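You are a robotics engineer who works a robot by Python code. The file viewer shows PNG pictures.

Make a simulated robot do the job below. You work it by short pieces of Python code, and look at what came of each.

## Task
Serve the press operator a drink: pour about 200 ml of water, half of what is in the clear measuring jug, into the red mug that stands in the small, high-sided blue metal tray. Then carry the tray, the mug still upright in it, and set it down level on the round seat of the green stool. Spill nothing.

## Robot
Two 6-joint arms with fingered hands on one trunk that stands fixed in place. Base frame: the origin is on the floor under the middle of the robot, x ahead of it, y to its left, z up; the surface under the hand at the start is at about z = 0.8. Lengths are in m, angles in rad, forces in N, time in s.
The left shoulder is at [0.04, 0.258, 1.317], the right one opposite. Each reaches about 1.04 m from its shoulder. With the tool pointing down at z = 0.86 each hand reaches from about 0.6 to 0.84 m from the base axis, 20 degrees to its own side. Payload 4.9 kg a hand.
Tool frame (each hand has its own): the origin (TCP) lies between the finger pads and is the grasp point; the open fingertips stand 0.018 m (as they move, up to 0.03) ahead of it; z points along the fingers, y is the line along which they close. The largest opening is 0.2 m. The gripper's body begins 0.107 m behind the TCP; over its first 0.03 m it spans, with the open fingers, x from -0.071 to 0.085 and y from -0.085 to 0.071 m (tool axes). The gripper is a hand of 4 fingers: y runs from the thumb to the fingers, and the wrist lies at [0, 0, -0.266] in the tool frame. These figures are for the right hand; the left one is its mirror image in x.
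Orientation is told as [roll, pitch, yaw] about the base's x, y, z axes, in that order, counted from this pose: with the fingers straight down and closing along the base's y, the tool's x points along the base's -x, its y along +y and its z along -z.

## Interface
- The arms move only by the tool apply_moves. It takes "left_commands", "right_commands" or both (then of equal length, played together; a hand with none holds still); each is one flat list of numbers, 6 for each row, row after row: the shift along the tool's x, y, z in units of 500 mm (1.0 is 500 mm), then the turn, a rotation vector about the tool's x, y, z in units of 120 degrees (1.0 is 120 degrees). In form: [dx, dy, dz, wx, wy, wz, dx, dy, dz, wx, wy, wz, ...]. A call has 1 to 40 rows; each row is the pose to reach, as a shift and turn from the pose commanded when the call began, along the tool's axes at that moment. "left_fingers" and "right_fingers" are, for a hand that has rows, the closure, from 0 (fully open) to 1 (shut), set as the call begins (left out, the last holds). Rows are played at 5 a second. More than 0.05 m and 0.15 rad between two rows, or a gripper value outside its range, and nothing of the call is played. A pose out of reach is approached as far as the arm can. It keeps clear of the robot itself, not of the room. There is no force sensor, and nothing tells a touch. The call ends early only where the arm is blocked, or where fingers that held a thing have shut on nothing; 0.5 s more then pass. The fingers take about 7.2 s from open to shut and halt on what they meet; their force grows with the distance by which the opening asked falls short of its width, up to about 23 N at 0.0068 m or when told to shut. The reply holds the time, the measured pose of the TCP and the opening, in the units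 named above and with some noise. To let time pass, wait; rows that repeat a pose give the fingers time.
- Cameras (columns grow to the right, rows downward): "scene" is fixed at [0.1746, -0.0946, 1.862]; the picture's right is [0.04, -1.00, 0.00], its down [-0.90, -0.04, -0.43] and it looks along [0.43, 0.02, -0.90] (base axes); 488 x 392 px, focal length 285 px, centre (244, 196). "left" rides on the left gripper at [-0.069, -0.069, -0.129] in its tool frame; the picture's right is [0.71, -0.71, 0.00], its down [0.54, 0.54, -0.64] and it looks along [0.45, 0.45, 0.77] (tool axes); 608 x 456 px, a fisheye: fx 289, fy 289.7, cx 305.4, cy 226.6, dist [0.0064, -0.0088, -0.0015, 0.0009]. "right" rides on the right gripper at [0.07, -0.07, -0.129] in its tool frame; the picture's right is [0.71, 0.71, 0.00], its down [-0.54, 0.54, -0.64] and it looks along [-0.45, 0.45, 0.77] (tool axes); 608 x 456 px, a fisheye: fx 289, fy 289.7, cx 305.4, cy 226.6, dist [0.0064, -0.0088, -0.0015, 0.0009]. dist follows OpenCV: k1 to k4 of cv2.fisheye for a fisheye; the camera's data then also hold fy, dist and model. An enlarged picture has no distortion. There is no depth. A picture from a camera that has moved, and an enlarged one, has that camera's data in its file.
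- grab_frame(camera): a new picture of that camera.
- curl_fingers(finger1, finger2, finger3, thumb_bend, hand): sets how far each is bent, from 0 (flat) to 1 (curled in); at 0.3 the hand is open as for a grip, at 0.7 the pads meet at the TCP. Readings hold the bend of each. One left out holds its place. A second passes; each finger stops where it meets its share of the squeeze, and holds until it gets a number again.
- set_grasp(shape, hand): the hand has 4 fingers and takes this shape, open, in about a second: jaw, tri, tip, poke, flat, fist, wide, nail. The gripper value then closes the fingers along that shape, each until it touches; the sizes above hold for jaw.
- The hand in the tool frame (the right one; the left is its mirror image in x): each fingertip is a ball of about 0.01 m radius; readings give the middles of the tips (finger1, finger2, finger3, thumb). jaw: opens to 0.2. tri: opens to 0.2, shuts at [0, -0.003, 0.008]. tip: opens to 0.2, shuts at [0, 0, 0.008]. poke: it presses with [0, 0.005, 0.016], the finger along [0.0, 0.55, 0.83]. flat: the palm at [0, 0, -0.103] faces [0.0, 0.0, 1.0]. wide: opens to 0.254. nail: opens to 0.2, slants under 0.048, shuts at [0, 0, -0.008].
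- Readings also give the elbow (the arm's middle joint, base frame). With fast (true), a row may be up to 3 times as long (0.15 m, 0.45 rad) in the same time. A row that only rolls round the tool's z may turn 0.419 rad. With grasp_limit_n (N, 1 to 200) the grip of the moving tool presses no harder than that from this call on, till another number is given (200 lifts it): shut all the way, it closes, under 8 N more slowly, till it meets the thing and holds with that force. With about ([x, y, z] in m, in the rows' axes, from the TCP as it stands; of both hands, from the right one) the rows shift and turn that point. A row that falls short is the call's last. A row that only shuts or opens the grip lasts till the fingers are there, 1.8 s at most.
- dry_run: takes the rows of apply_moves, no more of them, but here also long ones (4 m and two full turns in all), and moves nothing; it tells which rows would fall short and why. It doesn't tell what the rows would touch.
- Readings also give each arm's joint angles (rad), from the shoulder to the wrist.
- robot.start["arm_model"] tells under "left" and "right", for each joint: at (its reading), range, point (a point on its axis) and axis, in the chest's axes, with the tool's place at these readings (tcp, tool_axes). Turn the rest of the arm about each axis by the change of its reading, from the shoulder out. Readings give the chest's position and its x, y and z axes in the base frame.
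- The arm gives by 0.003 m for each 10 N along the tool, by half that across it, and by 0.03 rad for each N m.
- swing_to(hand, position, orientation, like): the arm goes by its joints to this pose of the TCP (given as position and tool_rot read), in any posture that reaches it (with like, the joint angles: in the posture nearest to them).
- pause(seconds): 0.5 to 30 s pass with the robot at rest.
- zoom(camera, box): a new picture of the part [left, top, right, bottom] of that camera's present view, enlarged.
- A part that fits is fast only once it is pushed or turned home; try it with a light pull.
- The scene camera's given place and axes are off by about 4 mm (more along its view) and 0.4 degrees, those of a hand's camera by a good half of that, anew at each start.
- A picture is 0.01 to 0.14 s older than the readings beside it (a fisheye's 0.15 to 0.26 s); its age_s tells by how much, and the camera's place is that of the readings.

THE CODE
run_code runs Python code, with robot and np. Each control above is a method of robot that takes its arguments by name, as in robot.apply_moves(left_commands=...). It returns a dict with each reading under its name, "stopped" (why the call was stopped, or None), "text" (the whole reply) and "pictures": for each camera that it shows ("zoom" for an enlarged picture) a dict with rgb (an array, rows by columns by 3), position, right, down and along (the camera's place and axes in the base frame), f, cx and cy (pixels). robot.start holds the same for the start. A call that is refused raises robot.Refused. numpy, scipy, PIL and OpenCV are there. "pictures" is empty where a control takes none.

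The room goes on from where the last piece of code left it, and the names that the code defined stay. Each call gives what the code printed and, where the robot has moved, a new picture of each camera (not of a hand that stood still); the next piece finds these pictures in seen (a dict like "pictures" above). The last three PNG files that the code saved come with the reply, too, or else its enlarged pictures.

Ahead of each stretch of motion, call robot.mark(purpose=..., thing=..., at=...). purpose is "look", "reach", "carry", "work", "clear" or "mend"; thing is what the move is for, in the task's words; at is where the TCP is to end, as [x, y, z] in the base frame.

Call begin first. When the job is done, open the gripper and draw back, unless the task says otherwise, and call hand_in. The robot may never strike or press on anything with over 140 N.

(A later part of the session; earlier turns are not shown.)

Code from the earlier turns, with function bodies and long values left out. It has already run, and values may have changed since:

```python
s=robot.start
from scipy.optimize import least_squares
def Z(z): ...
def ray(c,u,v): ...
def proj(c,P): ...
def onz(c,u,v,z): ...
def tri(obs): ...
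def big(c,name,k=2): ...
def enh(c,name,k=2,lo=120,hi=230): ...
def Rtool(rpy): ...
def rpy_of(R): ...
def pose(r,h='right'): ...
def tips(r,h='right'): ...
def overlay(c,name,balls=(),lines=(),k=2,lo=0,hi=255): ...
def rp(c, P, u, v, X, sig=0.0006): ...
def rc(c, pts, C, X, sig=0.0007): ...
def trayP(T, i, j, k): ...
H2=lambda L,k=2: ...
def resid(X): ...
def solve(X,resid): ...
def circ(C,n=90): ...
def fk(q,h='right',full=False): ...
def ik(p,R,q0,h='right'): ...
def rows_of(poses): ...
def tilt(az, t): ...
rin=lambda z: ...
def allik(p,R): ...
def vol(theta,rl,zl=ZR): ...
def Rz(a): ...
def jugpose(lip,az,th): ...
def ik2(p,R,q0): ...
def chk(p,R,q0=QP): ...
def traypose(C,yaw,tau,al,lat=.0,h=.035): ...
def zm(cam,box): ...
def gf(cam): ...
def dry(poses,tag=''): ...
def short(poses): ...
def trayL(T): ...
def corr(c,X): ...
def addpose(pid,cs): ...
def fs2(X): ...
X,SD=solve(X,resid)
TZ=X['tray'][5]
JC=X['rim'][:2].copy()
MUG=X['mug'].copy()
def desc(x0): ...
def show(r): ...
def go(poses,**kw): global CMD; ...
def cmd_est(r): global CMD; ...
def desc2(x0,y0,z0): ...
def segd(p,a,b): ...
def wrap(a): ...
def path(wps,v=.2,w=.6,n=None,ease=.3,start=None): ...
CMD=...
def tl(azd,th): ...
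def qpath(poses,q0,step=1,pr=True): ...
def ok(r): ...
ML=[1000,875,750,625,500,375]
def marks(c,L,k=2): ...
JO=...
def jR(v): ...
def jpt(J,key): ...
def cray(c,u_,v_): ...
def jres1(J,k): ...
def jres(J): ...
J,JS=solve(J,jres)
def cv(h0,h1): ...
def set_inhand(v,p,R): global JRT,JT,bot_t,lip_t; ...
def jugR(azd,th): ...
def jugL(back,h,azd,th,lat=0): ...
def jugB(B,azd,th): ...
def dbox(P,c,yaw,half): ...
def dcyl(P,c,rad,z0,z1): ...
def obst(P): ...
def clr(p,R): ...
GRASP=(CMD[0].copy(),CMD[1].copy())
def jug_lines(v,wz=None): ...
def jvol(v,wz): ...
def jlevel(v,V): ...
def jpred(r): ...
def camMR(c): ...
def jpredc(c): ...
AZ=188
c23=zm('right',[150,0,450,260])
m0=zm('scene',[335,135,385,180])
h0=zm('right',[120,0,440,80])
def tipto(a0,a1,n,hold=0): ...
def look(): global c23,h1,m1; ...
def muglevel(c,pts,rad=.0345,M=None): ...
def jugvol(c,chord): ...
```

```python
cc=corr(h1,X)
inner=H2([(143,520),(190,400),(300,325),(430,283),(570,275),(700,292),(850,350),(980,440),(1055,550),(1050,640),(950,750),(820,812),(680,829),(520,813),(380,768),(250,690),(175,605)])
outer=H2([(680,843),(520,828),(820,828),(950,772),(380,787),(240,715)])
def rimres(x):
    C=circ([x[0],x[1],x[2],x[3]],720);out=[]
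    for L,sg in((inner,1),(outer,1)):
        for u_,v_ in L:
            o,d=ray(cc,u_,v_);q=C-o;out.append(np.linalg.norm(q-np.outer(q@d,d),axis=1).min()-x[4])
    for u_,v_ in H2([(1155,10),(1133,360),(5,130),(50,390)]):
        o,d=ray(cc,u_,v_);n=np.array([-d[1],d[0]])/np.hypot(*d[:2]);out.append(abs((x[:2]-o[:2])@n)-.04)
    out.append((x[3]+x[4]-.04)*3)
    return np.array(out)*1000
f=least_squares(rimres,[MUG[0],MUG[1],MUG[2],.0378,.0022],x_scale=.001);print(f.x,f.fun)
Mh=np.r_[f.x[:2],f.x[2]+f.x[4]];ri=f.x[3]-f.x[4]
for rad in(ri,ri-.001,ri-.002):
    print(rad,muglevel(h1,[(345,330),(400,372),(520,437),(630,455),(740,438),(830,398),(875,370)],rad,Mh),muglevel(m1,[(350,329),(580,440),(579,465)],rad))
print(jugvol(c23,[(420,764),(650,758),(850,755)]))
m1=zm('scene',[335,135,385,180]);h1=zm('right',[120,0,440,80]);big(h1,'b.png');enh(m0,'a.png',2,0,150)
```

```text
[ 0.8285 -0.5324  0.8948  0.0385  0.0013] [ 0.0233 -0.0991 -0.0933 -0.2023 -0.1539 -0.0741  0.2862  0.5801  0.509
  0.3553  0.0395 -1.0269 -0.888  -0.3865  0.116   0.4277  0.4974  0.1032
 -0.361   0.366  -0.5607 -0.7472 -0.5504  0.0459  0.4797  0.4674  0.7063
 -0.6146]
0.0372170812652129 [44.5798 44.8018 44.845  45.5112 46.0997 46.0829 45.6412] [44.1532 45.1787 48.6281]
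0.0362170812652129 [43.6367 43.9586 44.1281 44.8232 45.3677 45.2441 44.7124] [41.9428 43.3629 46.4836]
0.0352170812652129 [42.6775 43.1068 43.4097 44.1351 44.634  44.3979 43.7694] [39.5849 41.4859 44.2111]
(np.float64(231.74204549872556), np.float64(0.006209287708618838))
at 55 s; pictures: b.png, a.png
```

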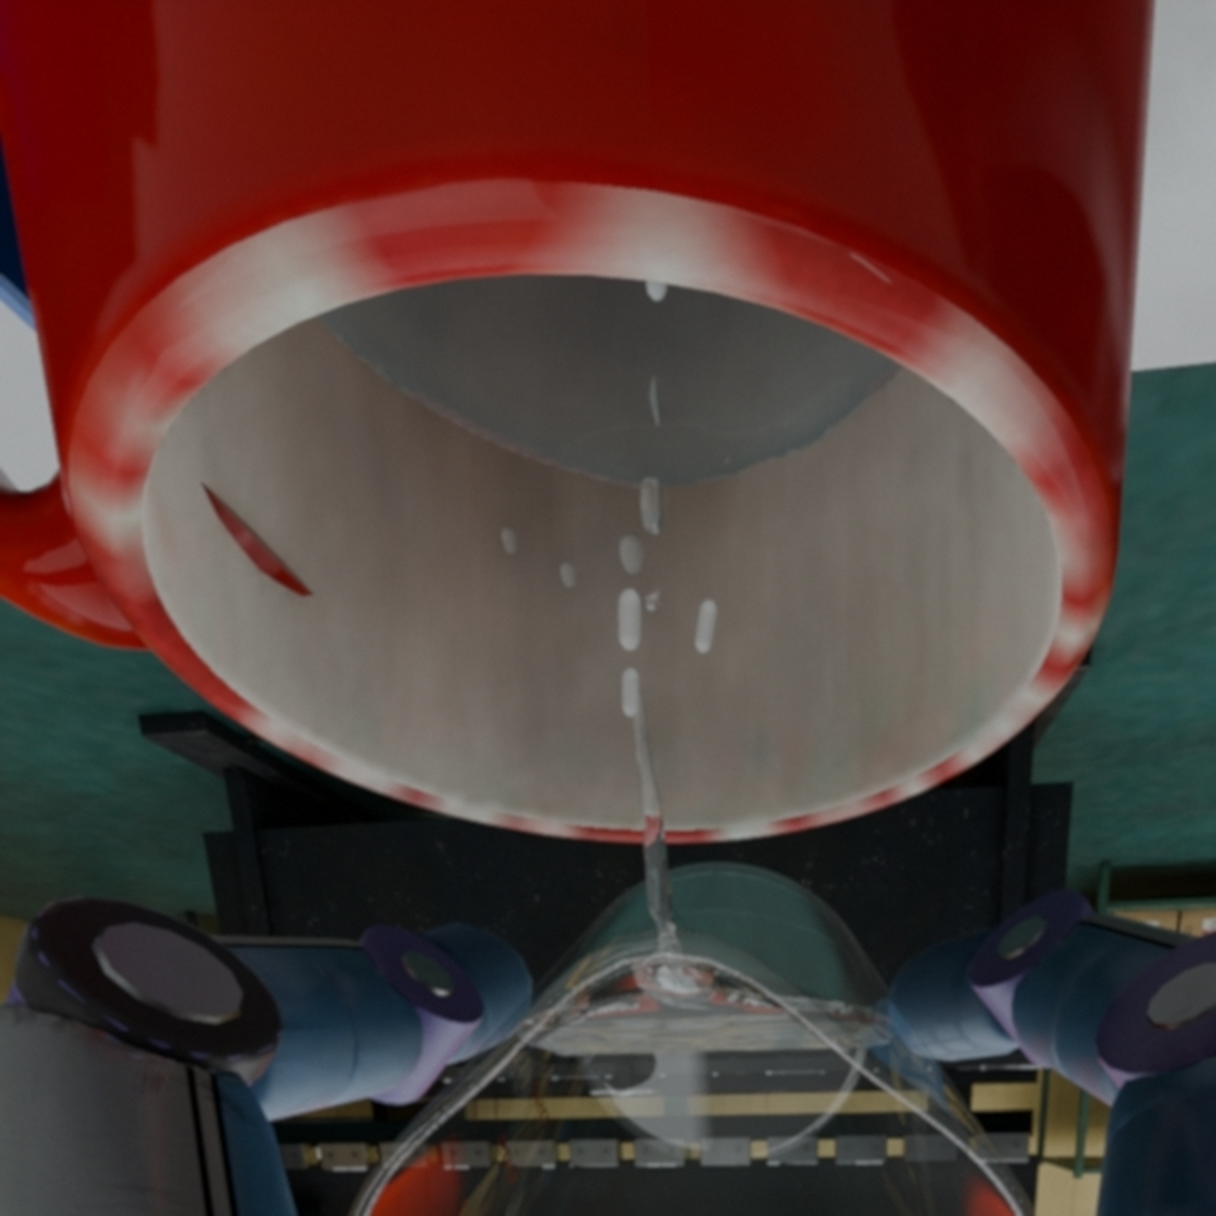

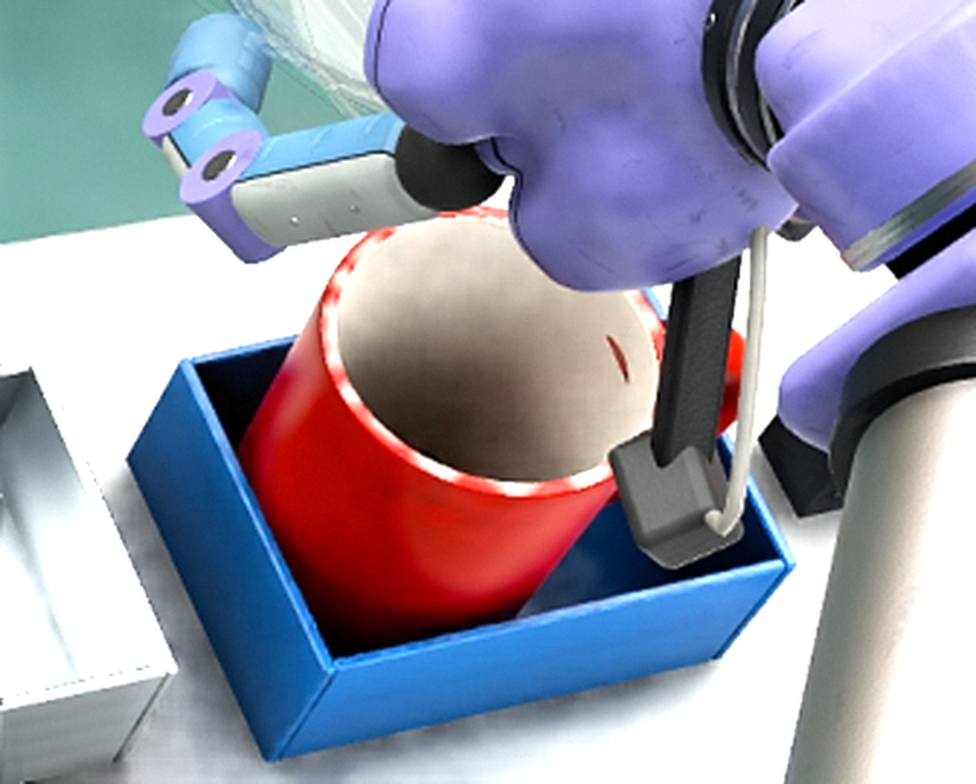

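```python
r=go(tipto((.008,.021,64),(.008,.0215,65),4,8)+tipto((.008,.0215,65),(.010,.028,50),13,2))
look()
```

```text
t 63.7 stopped None p [ 0.9204 -0.5148  0.9482] err [ 0.6437 -0.8783 -0.9648] roterr [-0.003  -0.001  -0.0006] 
 q [0.998, 0.398, 0.0, 0.524, -2.677, 0.956, 1.438] w 0.1095 bend [0.49, 0.51, 0.49, 0.46] 
 tips [[0.0623, -0.0027, 0.0088], [0.0012, 0.0581, 0.0063], [-0.0625, -0.0026, 0.0074], [-0.0003, -0.0683, 0.0065]]
tilt 50.240860724197994 lip [0.0091 0.0009 0.0286]
at 64 s; pictures: scene, right, a.png, b.png, c.png
```

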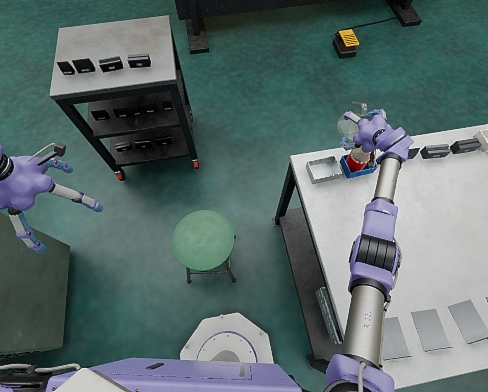

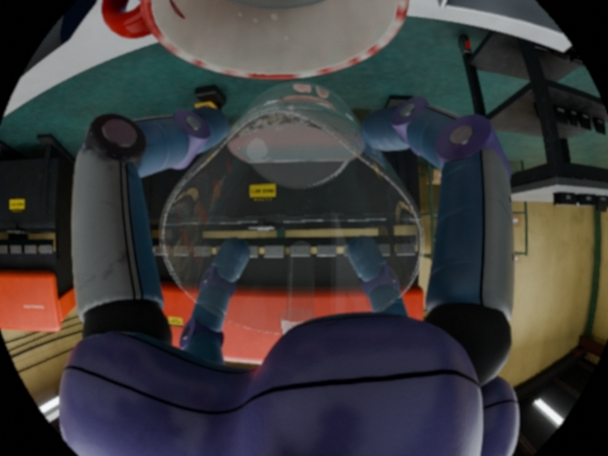

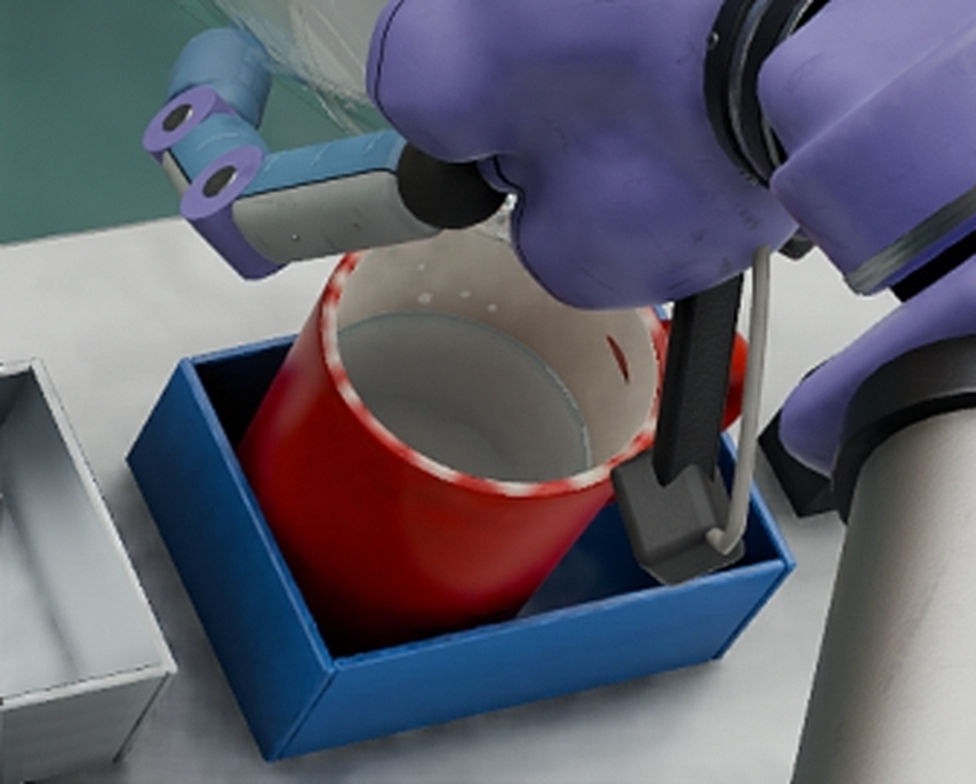

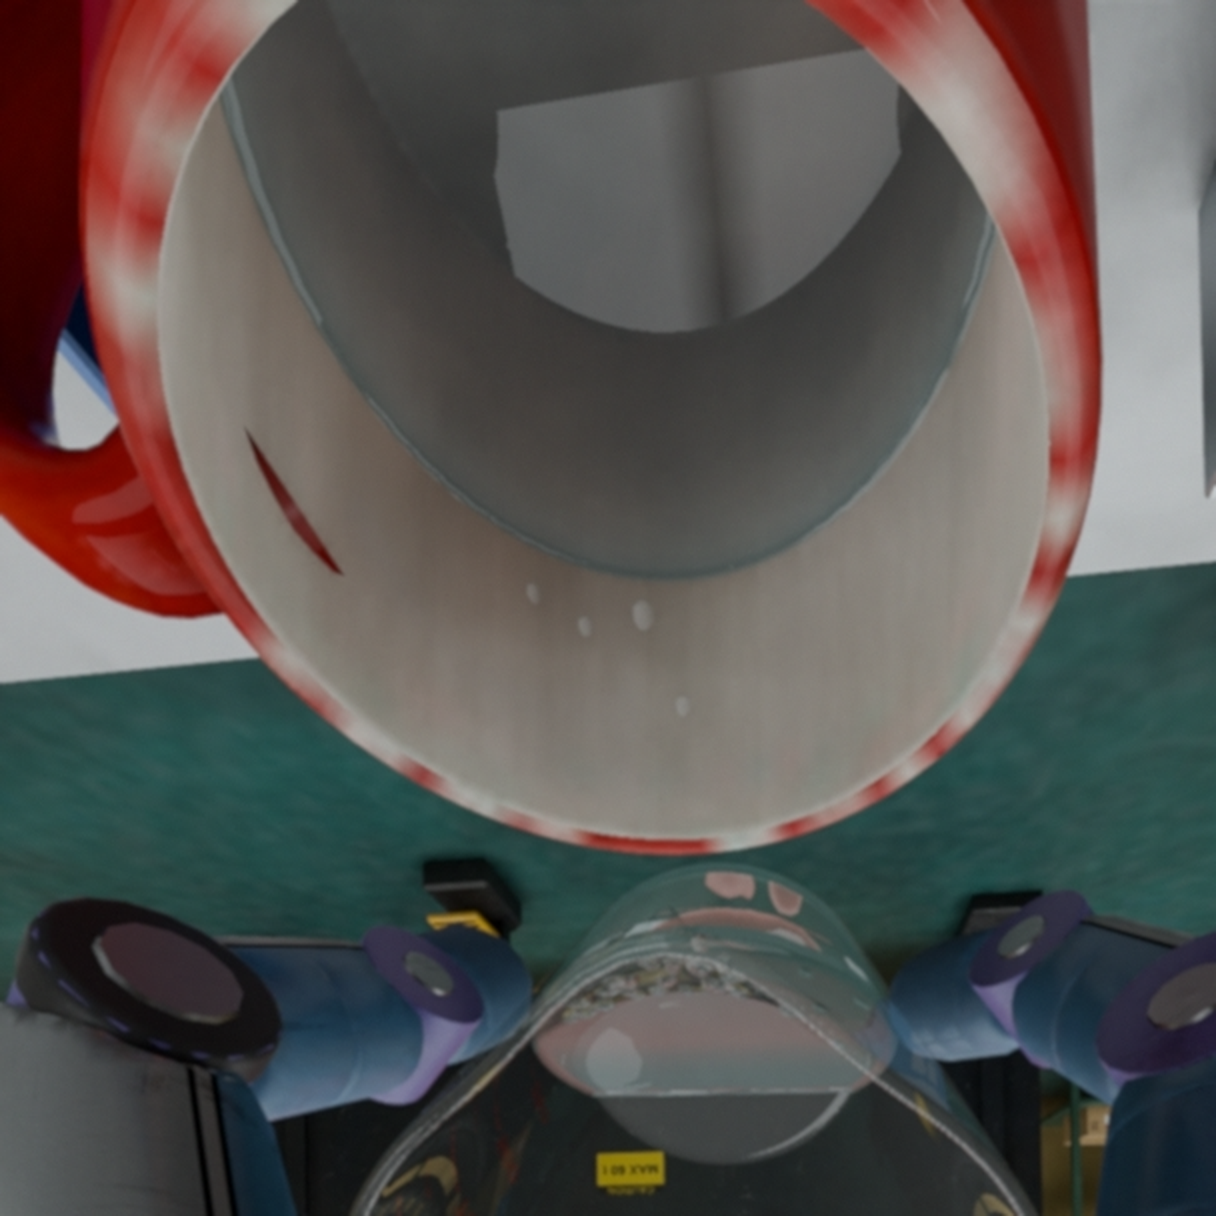

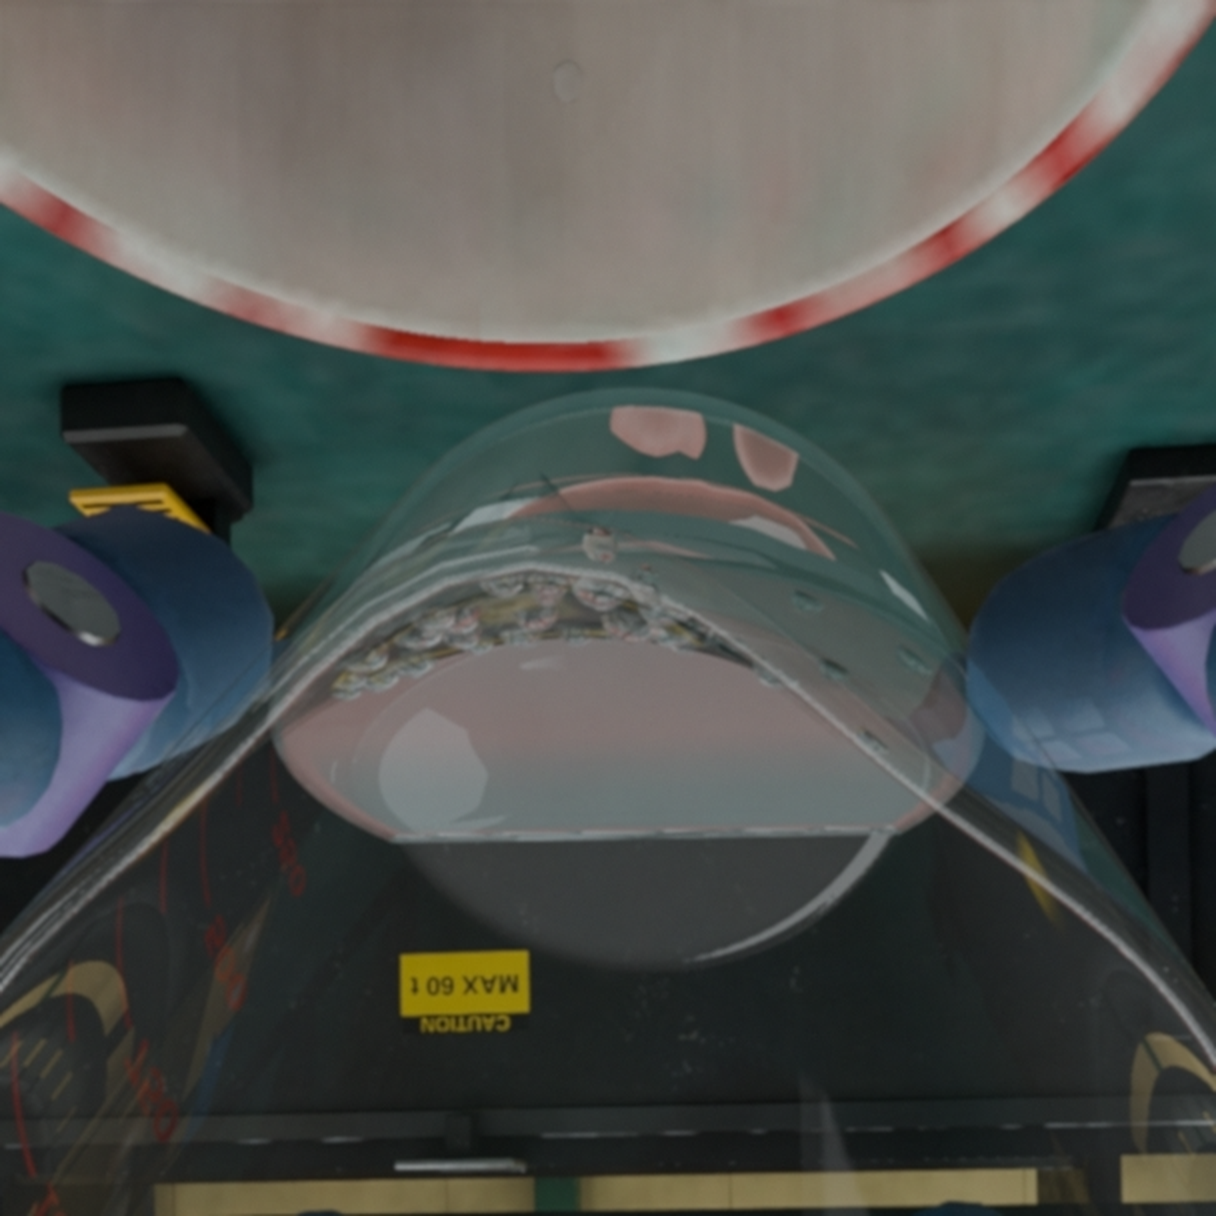

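```python
pts=[(350,326),(380,316),(420,313),(470,321),(520,346),(560,383),(582,420),(590,460)]
cc=corr(m1,X)
f=least_squares(lambda x:[(np.linalg.norm(onz(cc,u_/2,v_/2,MUG[2]-x[0])[:2]-MUG[:2])-x[1])*1000 for u_,v_ in pts],[.038,.036]);print('mug depth, radius',f.x,f.fun)
print('jug',jugvol(c23,[(420,841),(650,837),(850,834)]))
v=jpredc(c23);overlay(corr(c23,X),'a.png',lines=jug_lines(v,jlevel(v,200)))
big(h0,'b.png')
```

```text
mug depth, radius [0.0381 0.0354] [-0.0324  0.0546  0.0032  0.2157 -0.0865 -0.1698 -0.0136  0.0288]
jug (np.float64(216.54296044960213), np.float64(-0.022698020813272102))
at 64 s; pictures: a.png, b.png
```

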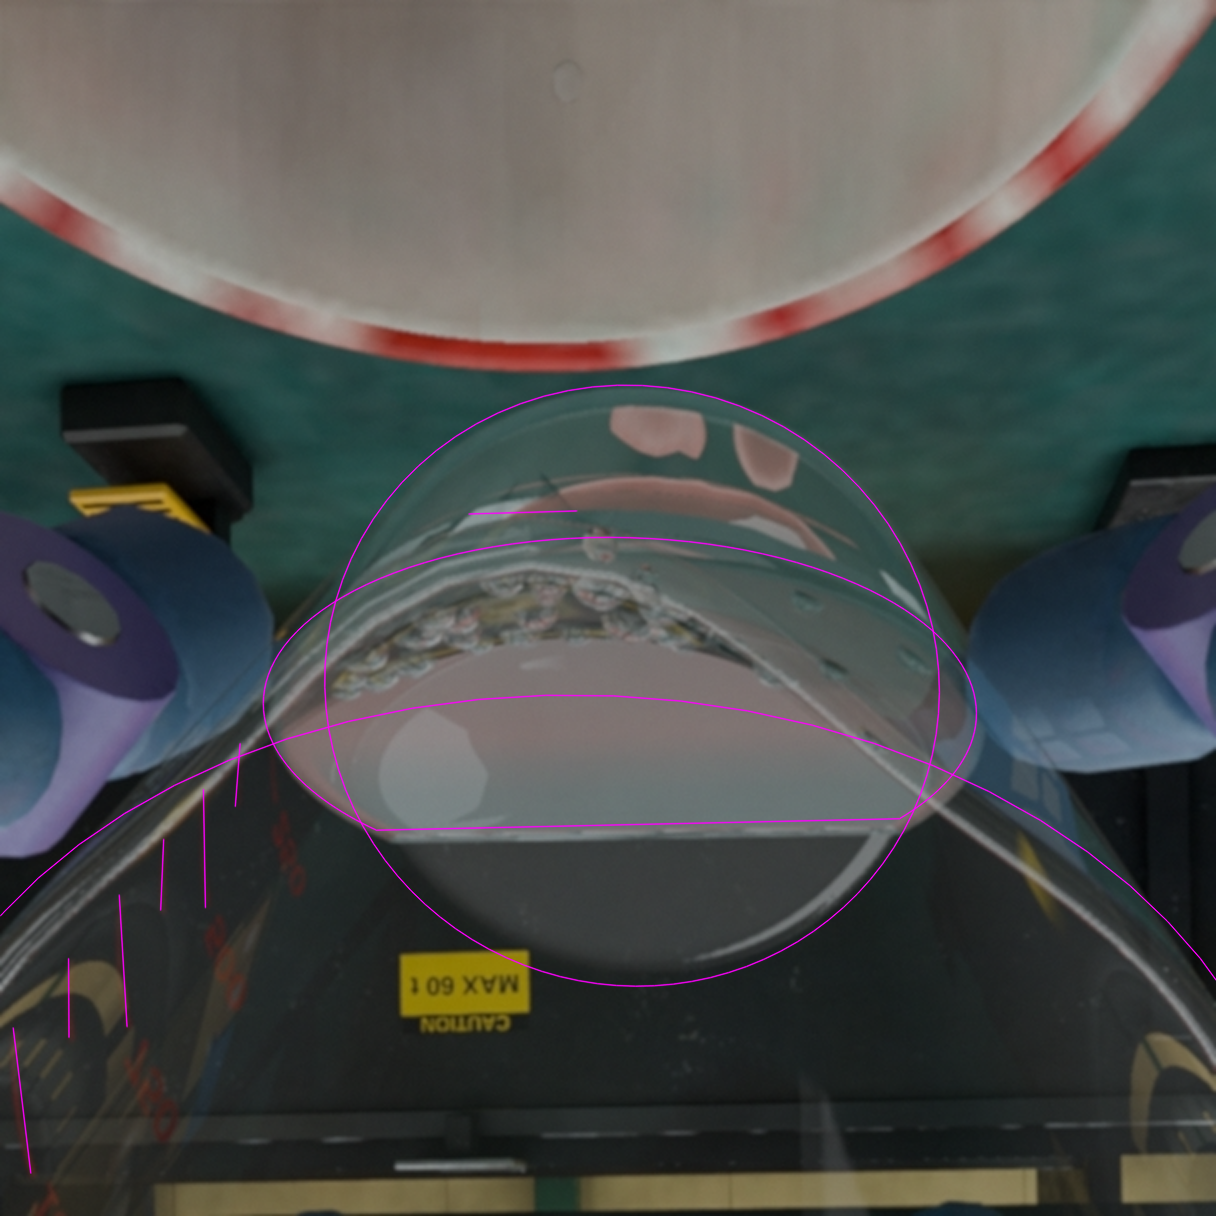

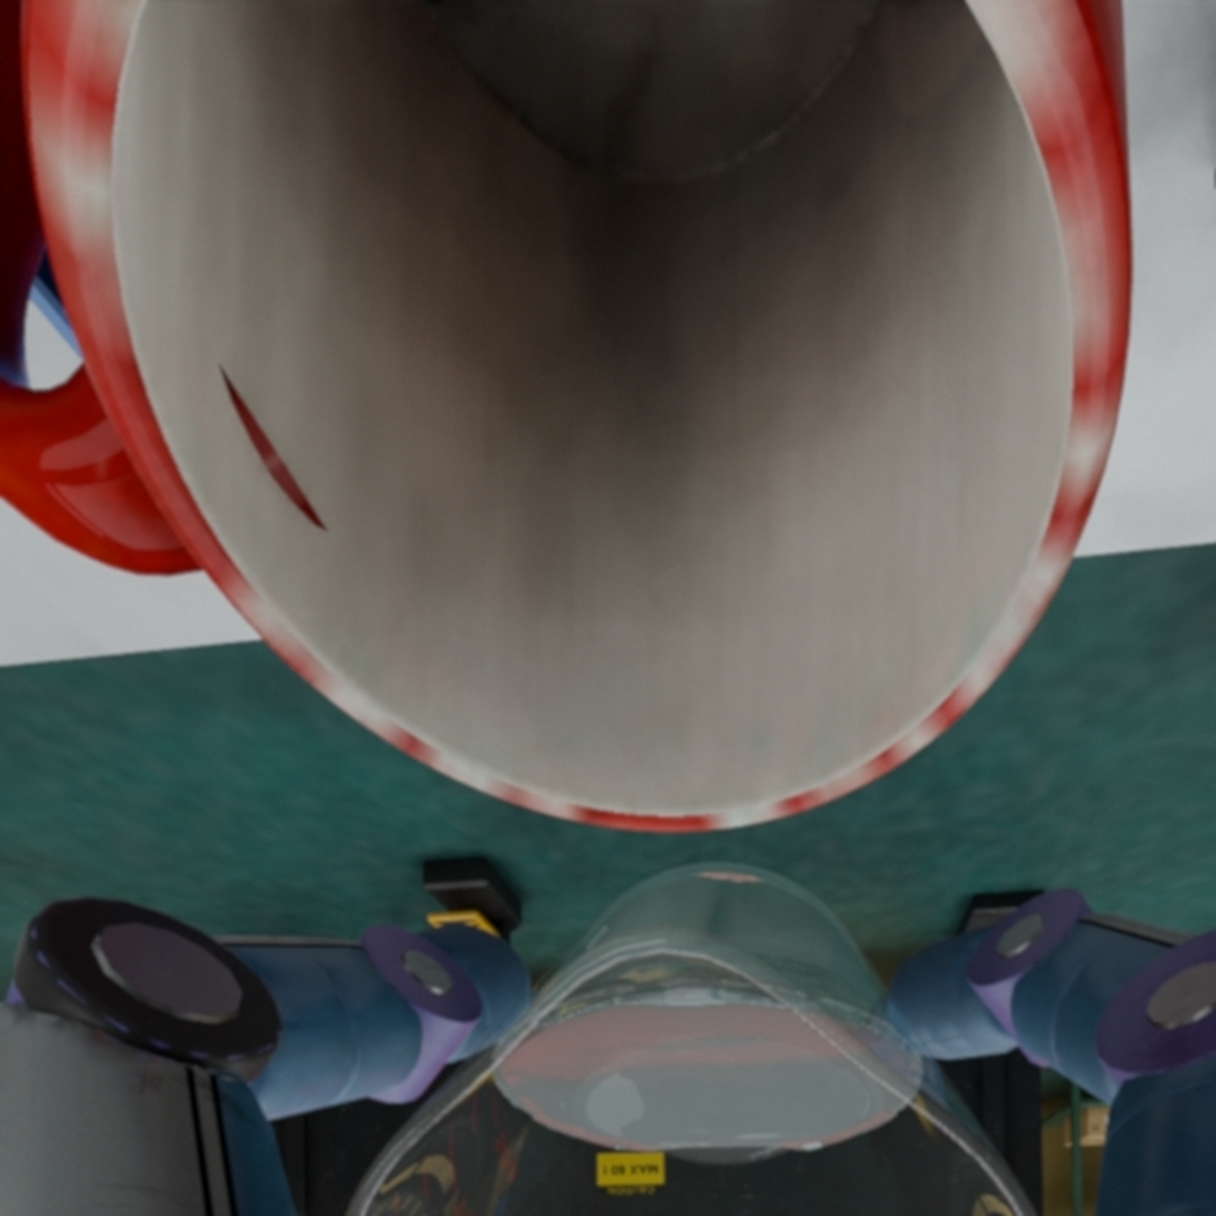

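```python
def rimfit(c,pts,sil):
    cc=corr(c,X)
    def res(x):
        C=circ([x[0],x[1],x[2],.0383],720);out=[]
        for u_,v_ in H2(pts):
            o,d=ray(cc,u_,v_);q=C-o;out.append(np.linalg.norm(q-np.outer(q@d,d),axis=1).min()-.0016)
        return np.array(out)*1000
    def res0(x): return [(np.linalg.norm(onz(cc,u_,v_,x[2])[:2]-x[:2])-.0365)*1000 for u_,v_ in H2(pts)]
    f=least_squares(res0,MUG[:3],x_scale=.001);f=least_squares(res,f.x,x_scale=.001);print('rim',f.x,np.abs(f.fun).max());return f.x+[0,0,.0016]
def circfit(c,M,pts,d0):
    cc=corr(c,X);f=least_squares(lambda x:[(np.linalg.norm(onz(cc,u_/2,v_/2,M[2]-x[0])[:2]-M[:2])-x[1])*1000 for u_,v_ in pts],[d0,.035]);print(f.x,f.fun);return f.x
M0=rimfit(h0,[(135,10),(112,200),(145,400),(250,600),(400,728),(560,800),(680,816),(820,783),(960,685),(1050,520),(1072,340),(1045,170),(975,15)],[])
fl=circfit(h0,M0,[(430,8),(480,85),(560,152),(660,181),(740,162),(810,105),(872,20)],.088)
M1=rimfit(h1,[(285,12),(190,150),(158,300),(195,510),(320,690),(480,792),(670,839),(830,807),(970,690),(1040,520),(1040,340),(960,160),(830,15)],[])
wl=circfit(h1,M1,[(222,105),(270,240),(365,402),(500,530),(670,580),(800,543),(900,450),(965,330),(993,235)],.038)
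print('mug ml',np.pi/3*(fl[0]-wl[0])*(fl[1]**2+fl[1]*wl[1]+wl[1]**2)*1e6)
print('jug before',jugvol(h0,[(680,1150),(730,1149),(790,1149)]),'after',jugvol(h1,[(620,1097),(720,1095),(830,1093)]))
```

```text
rim [ 0.8275 -0.532   0.8957] 0.4669272304867866
[0.0907 0.034 ] [-0.8955  0.0557  0.0662 -0.0002  0.1817  0.1638  0.4283]
rim [ 0.8266 -0.5325  0.8955] 0.5237266358965977
[0.0393 0.0353] [-0.0937  0.012   0.0043  0.0258 -0.2235  0.0875  0.2093  0.1201 -0.1419]
mug ml 193.9148824237499
jug before (np.float64(403.90700189255807), np.float64(-0.0060959380582732425)) after (np.float64(220.51546820150085), np.float64(-0.022281395244385327))
at 64 s; pictures: none, as the robot has not moved
```

```python
PUT=(GRASP[0]+[.001,.004,-.0003],GRASP[1])
back=path([jugL(.008,.06,AZ,47.5),jugB([.885,-.527,.955],193,45),jugB([.79,-.547,.962],197,40),jugB([.68,-.567,.932],200,27),jugB([.55,-.582,.872],200,9),(PUT[0]+[.008,0,.028],PUT[1]),(PUT[0]+[.001,0,.008],PUT[1])],v=.11,w=.25,n=36,ease=.25)
back=back[:-1]+[(PUT[0]+[0,0,dz],PUT[1]) for dz in(.006,.004,.002,.0007,0)]
Q=qpath(back,r['right_joint angles'],pr=False);print(np.min([clr(*a) for a in back],axis=0),len(back));dry(back)
print([round(a[0][2],4) for a in back[-12:]])
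robot.mark(purpose='carry',thing='clear measuring jug, back to its place',at=PUT[0].tolist())
if Q[:,4].min()>-2.85 and Q[:,7].max()<1e-3: r=go(back)
c26=zm('scene',[350,205,430,275]);c27=zm('right',[190,60,400,240])
overlay(corr(c26,X),'a.png',lines=[circ(X['rim']),circ([*JC,TZ,.05])],k=2,lo=100,hi=225);enh(c27,'b.png',2,100,200)
```

```text
min [-0.0498  0.3976  0.      0.5138 -2.8294  0.9566  1.39    0.      0.5502] 
max [ 1.0321  1.1916  0.      1.7299 -2.5481  2.0884  1.5687  0.      0.7621]
[17. 57. 84. 95. -1. 21.] 40
 every row is in reach
[np.float64(0.9479), np.float64(0.9366), np.float64(0.9263), np.float64(0.9173), np.float64(0.9103), np.float64(0.9064), np.float64(0.9049), np.float64(0.9027), np.float64(0.9007), np.float64(0.8987), np.float64(0.8974), np.float64(0.8967)]
t 71.8 stopped None p [ 0.4625 -0.5753  0.8972] err [-1.4086  0.8784  0.5   ] roterr [-0.0009 -0.0018  0.0013] 
 q [-0.058, 1.183, 0.0, 1.728, -2.58, 1.911, 1.571] w 0.1096 bend [0.49, 0.51, 0.49, 0.46] 
 tips [[0.0619, -0.0008, 0.008], [0.0012, 0.0581, 0.0063], [-0.063, -0.0006, 0.0076], [0.0, -0.0671, 0.0075]]
at 72 s; pictures: scene, right, a.png, b.png
```

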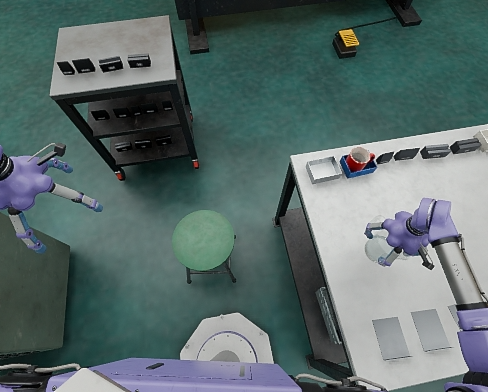

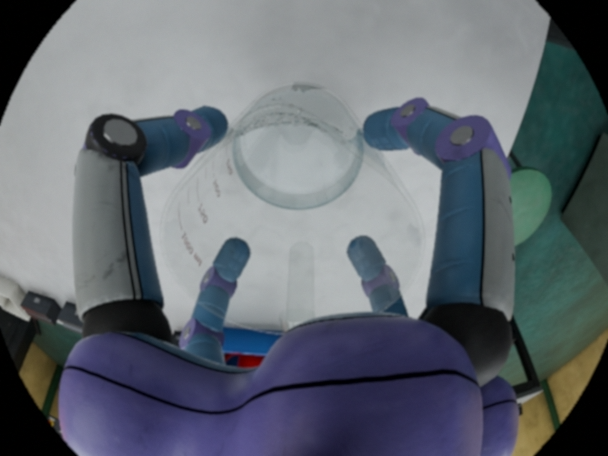

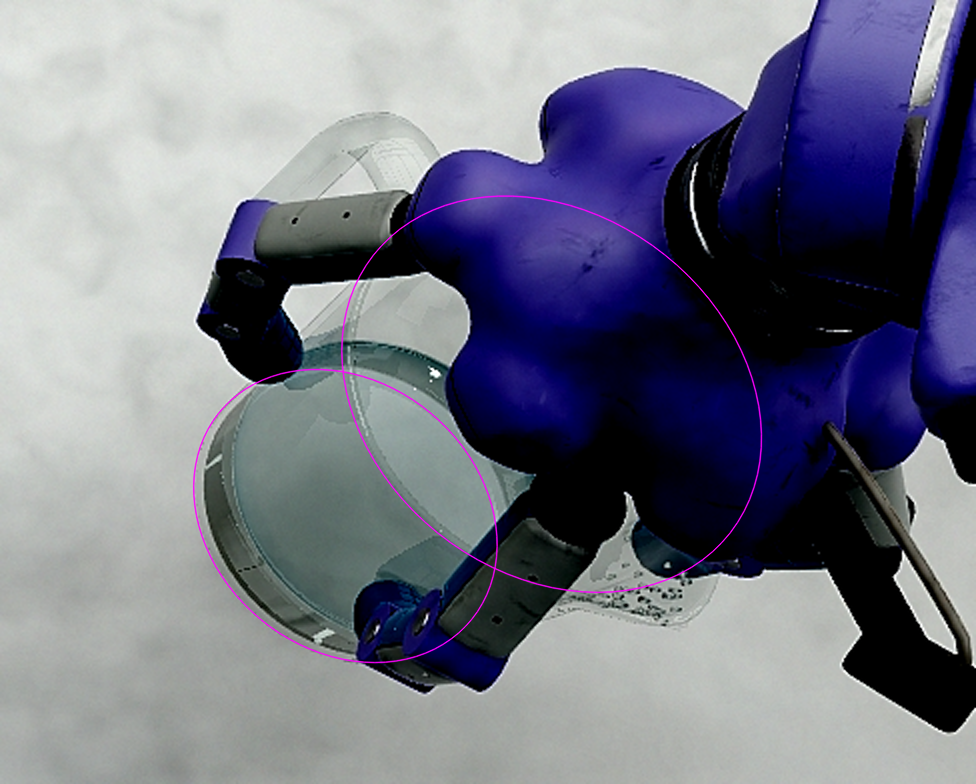

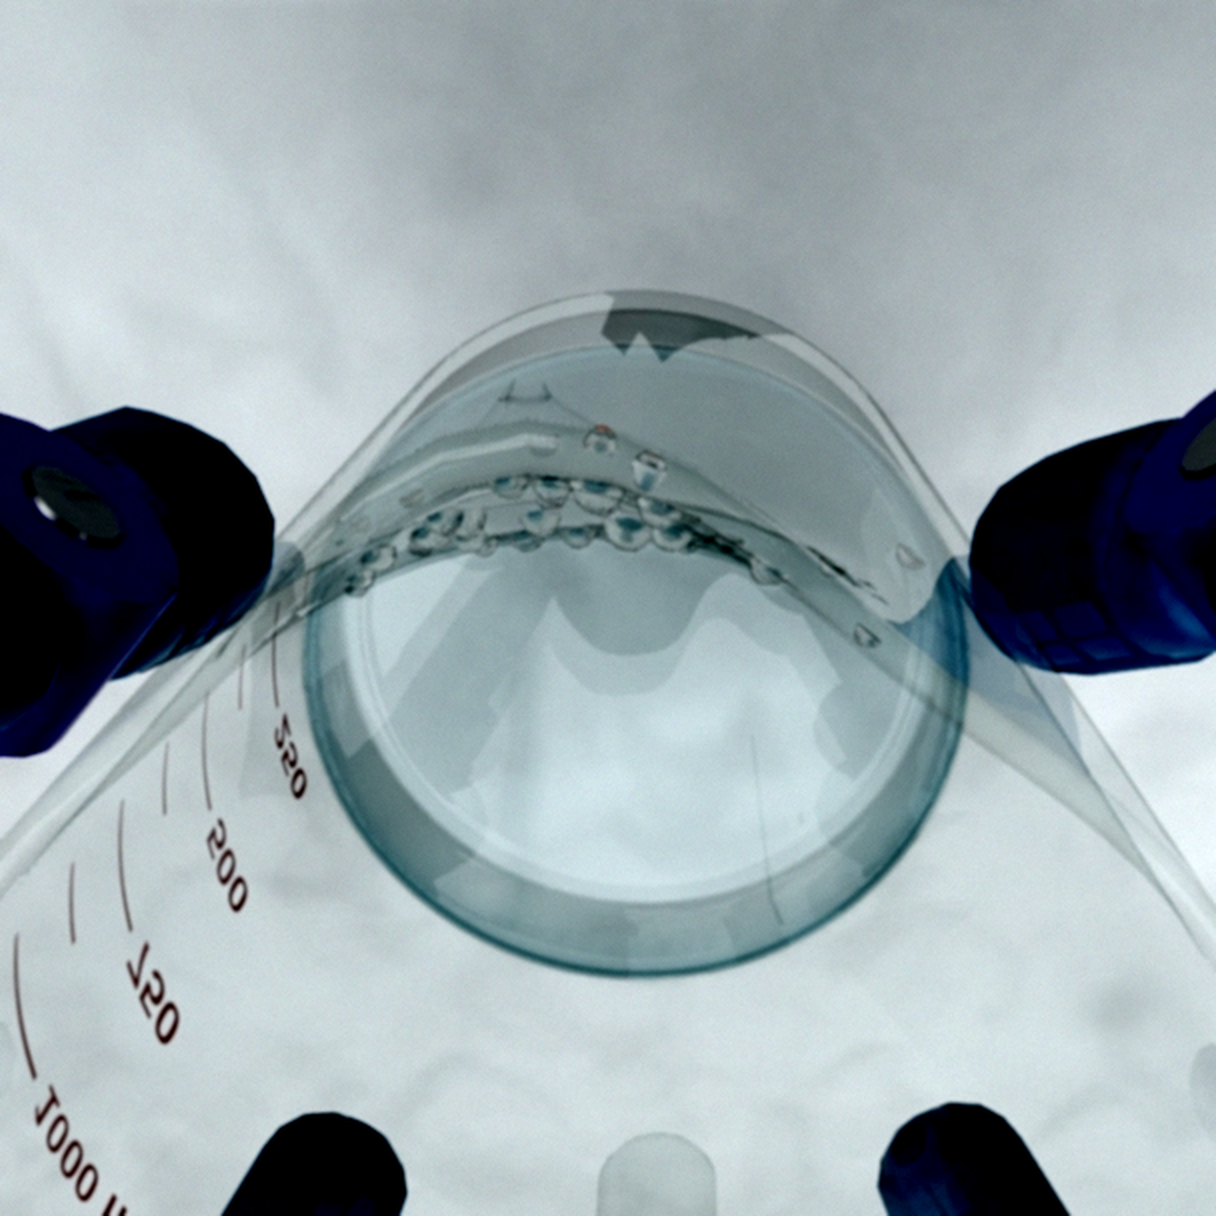

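```python
JO['jP']={'pts':marks(c27,[((17,934),(35,1078)),((73,863),(74,942)),((123,800),(131,930)),((168,744),(165,814)),((208,694),(210,808)),((244,645),(241,708))])+[(c27,660/2,1131/2,('hd',))],
 'wat':[(c27,H2([(302,660),(325,780),(400,885),(510,955),(640,979),(770,955),(870,890),(945,785),(970,660),(560,351),(800,385)])),(c26,H2([(231,460),(245,530),(290,590),(340,627),(370,341),(420,351)]))],
 'bot':[(c27,H2([(640,288),(540,304),(760,310)])),(c26,H2([(197,490),(215,565),(265,628),(330,659)]))]}
J['jP']=np.r_[JC,TZ,0,0,0,.826]
J,JS=solve(J,jres);print(J['j0'],J['jG'],J['jP'])
k=np.polyfit([cv(.004,h) for h in J['h']],ML,1)
for n in('j0','jG','jP'): print(n,np.polyval(k,cv(.004,J[n][6]-J[n][2])))
# finger joints in the tool frame from the hand camera
def fj(c,rr,u_,v_,axis,val):
    p,R=pose(rr);o,d=ray(corr(c,X),u_,v_);o=R.T@(o-p);d=R.T@d;return o+d*(val-o[axis])/d[axis]
g=gf('right')
print('f1',fj(g,r,463,135,1,-.012),fj(g,r,407,110,1,-.011),'thumb',fj(g,r,120,132,0,.012),fj(g,r,193,123,0,.0105))
g0=s['pictures']['right'];print('f1 open',fj(g0,s,483.5,130.5,1,-.0115),fj(g0,s,459.5,80.5,1,-.0102))
```

```text
rms 0.7948950384250157 max 3.3323435439318665
[ 0.4631 -0.5801  0.7939  0.0002  0.      0.0058  0.8489] [ 0.4622 -0.5859  0.7943 -0.0005 -0.0104  0.0298  0.8491] [ 0.4627 -0.5809  0.7946  0.013  -0.0003  0.033   0.8275]
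j0 389.5656154870191
jG 388.045682658395
jP 212.01959028168937
f1 [ 0.0849 -0.012  -0.0474] [ 0.0769 -0.011  -0.0031] thumb [ 0.012  -0.092  -0.0553] [ 0.0105 -0.0763 -0.0188]
f1 open [ 0.0937 -0.0115 -0.0549] [ 0.1071 -0.0102 -0.014 ]
at 72 s; pictures: none, as the robot has not moved
```

```python
again=path([(PUT[0]+[.009,0,.03],PUT[1]),jugB([.55,-.582,.875],200,10),jugB([.68,-.567,.932],200,27),jugB([.79,-.547,.962],197,40),jugB([.885,-.527,.96],193,46),jugL(.010,.055,AZ,50),jugL(.009,.026,AZ,55)],v=.12,w=.25,n=36,ease=.3)
Q=qpath(again,r['right_joint angles'],pr=False);cl=np.min([clr(*a) for a in again],axis=0);print(cl);dry(again)
robot.mark(purpose='mend',thing='top up the red mug from the jug to 200 ml',at=jugL(.008,.022,AZ,66.3)[0].tolist())
if Q[:,4].min()>-2.85 and Q[:,7].max()<1e-3 and cl[0]>12:
    r=go(again)
    if ok(r) and np.linalg.norm(pose(r)[0]-CMD[0])<.004 and abs(r['right_gripper_width']-.11)<.003:
        r=go(tipto((.009,.026,55),(.008,.022,66.3),11,10)+tipto((.008,.022,66.3),(.010,.028,51),13,2))
look()
```

```text
min [-0.0487  0.4073  0.      0.6038 -2.7819  0.9093  1.4249  0.      0.5505] 
max [ 0.9965  1.1889  0.      1.729  -2.5534  2.0634  1.5614  0.      0.7554]
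[18. 61. 88. 97. -0. 22.]
 every row is in reach
t 79.1 stopped None p [ 0.9158 -0.5137  0.9547] err [-0.2087  0.7484  0.1342] roterr [-0.0066 -0.0009  0.0014] 
 q [0.897, 0.417, 0.0, 0.66, -2.578, 0.909, 1.443] w 0.1096 bend [0.49, 0.51, 0.49, 0.46] 
 tips [[0.0627, -0.0022, 0.0081], [0.0012, 0.0581, 0.0063], [-0.0629, -0.0019, 0.0087], [0.0001, -0.0678, 0.0064]]
t 86.4 stopped None p [ 0.9208 -0.5122  0.9496] err [ 1.5438  1.792  -1.064 ] roterr [ 0.0002 -0.0032  0.0019] 
 q [0.981, 0.401, 0.0, 0.546, -2.651, 0.946, 1.433] w 0.1095 bend [0.49, 0.51, 0.49, 0.46] 
 tips [[0.0627, -0.0022, 0.0081], [0.0004, 0.0585, 0.0071], [-0.0629, -0.0019, 0.0087], [0.0001, -0.0678, 0.0064]]
tilt 51.30729069678833 lip [0.0103 0.0013 0.0287]
at 86 s; pictures: scene, right, a.png, b.png, c.png
```

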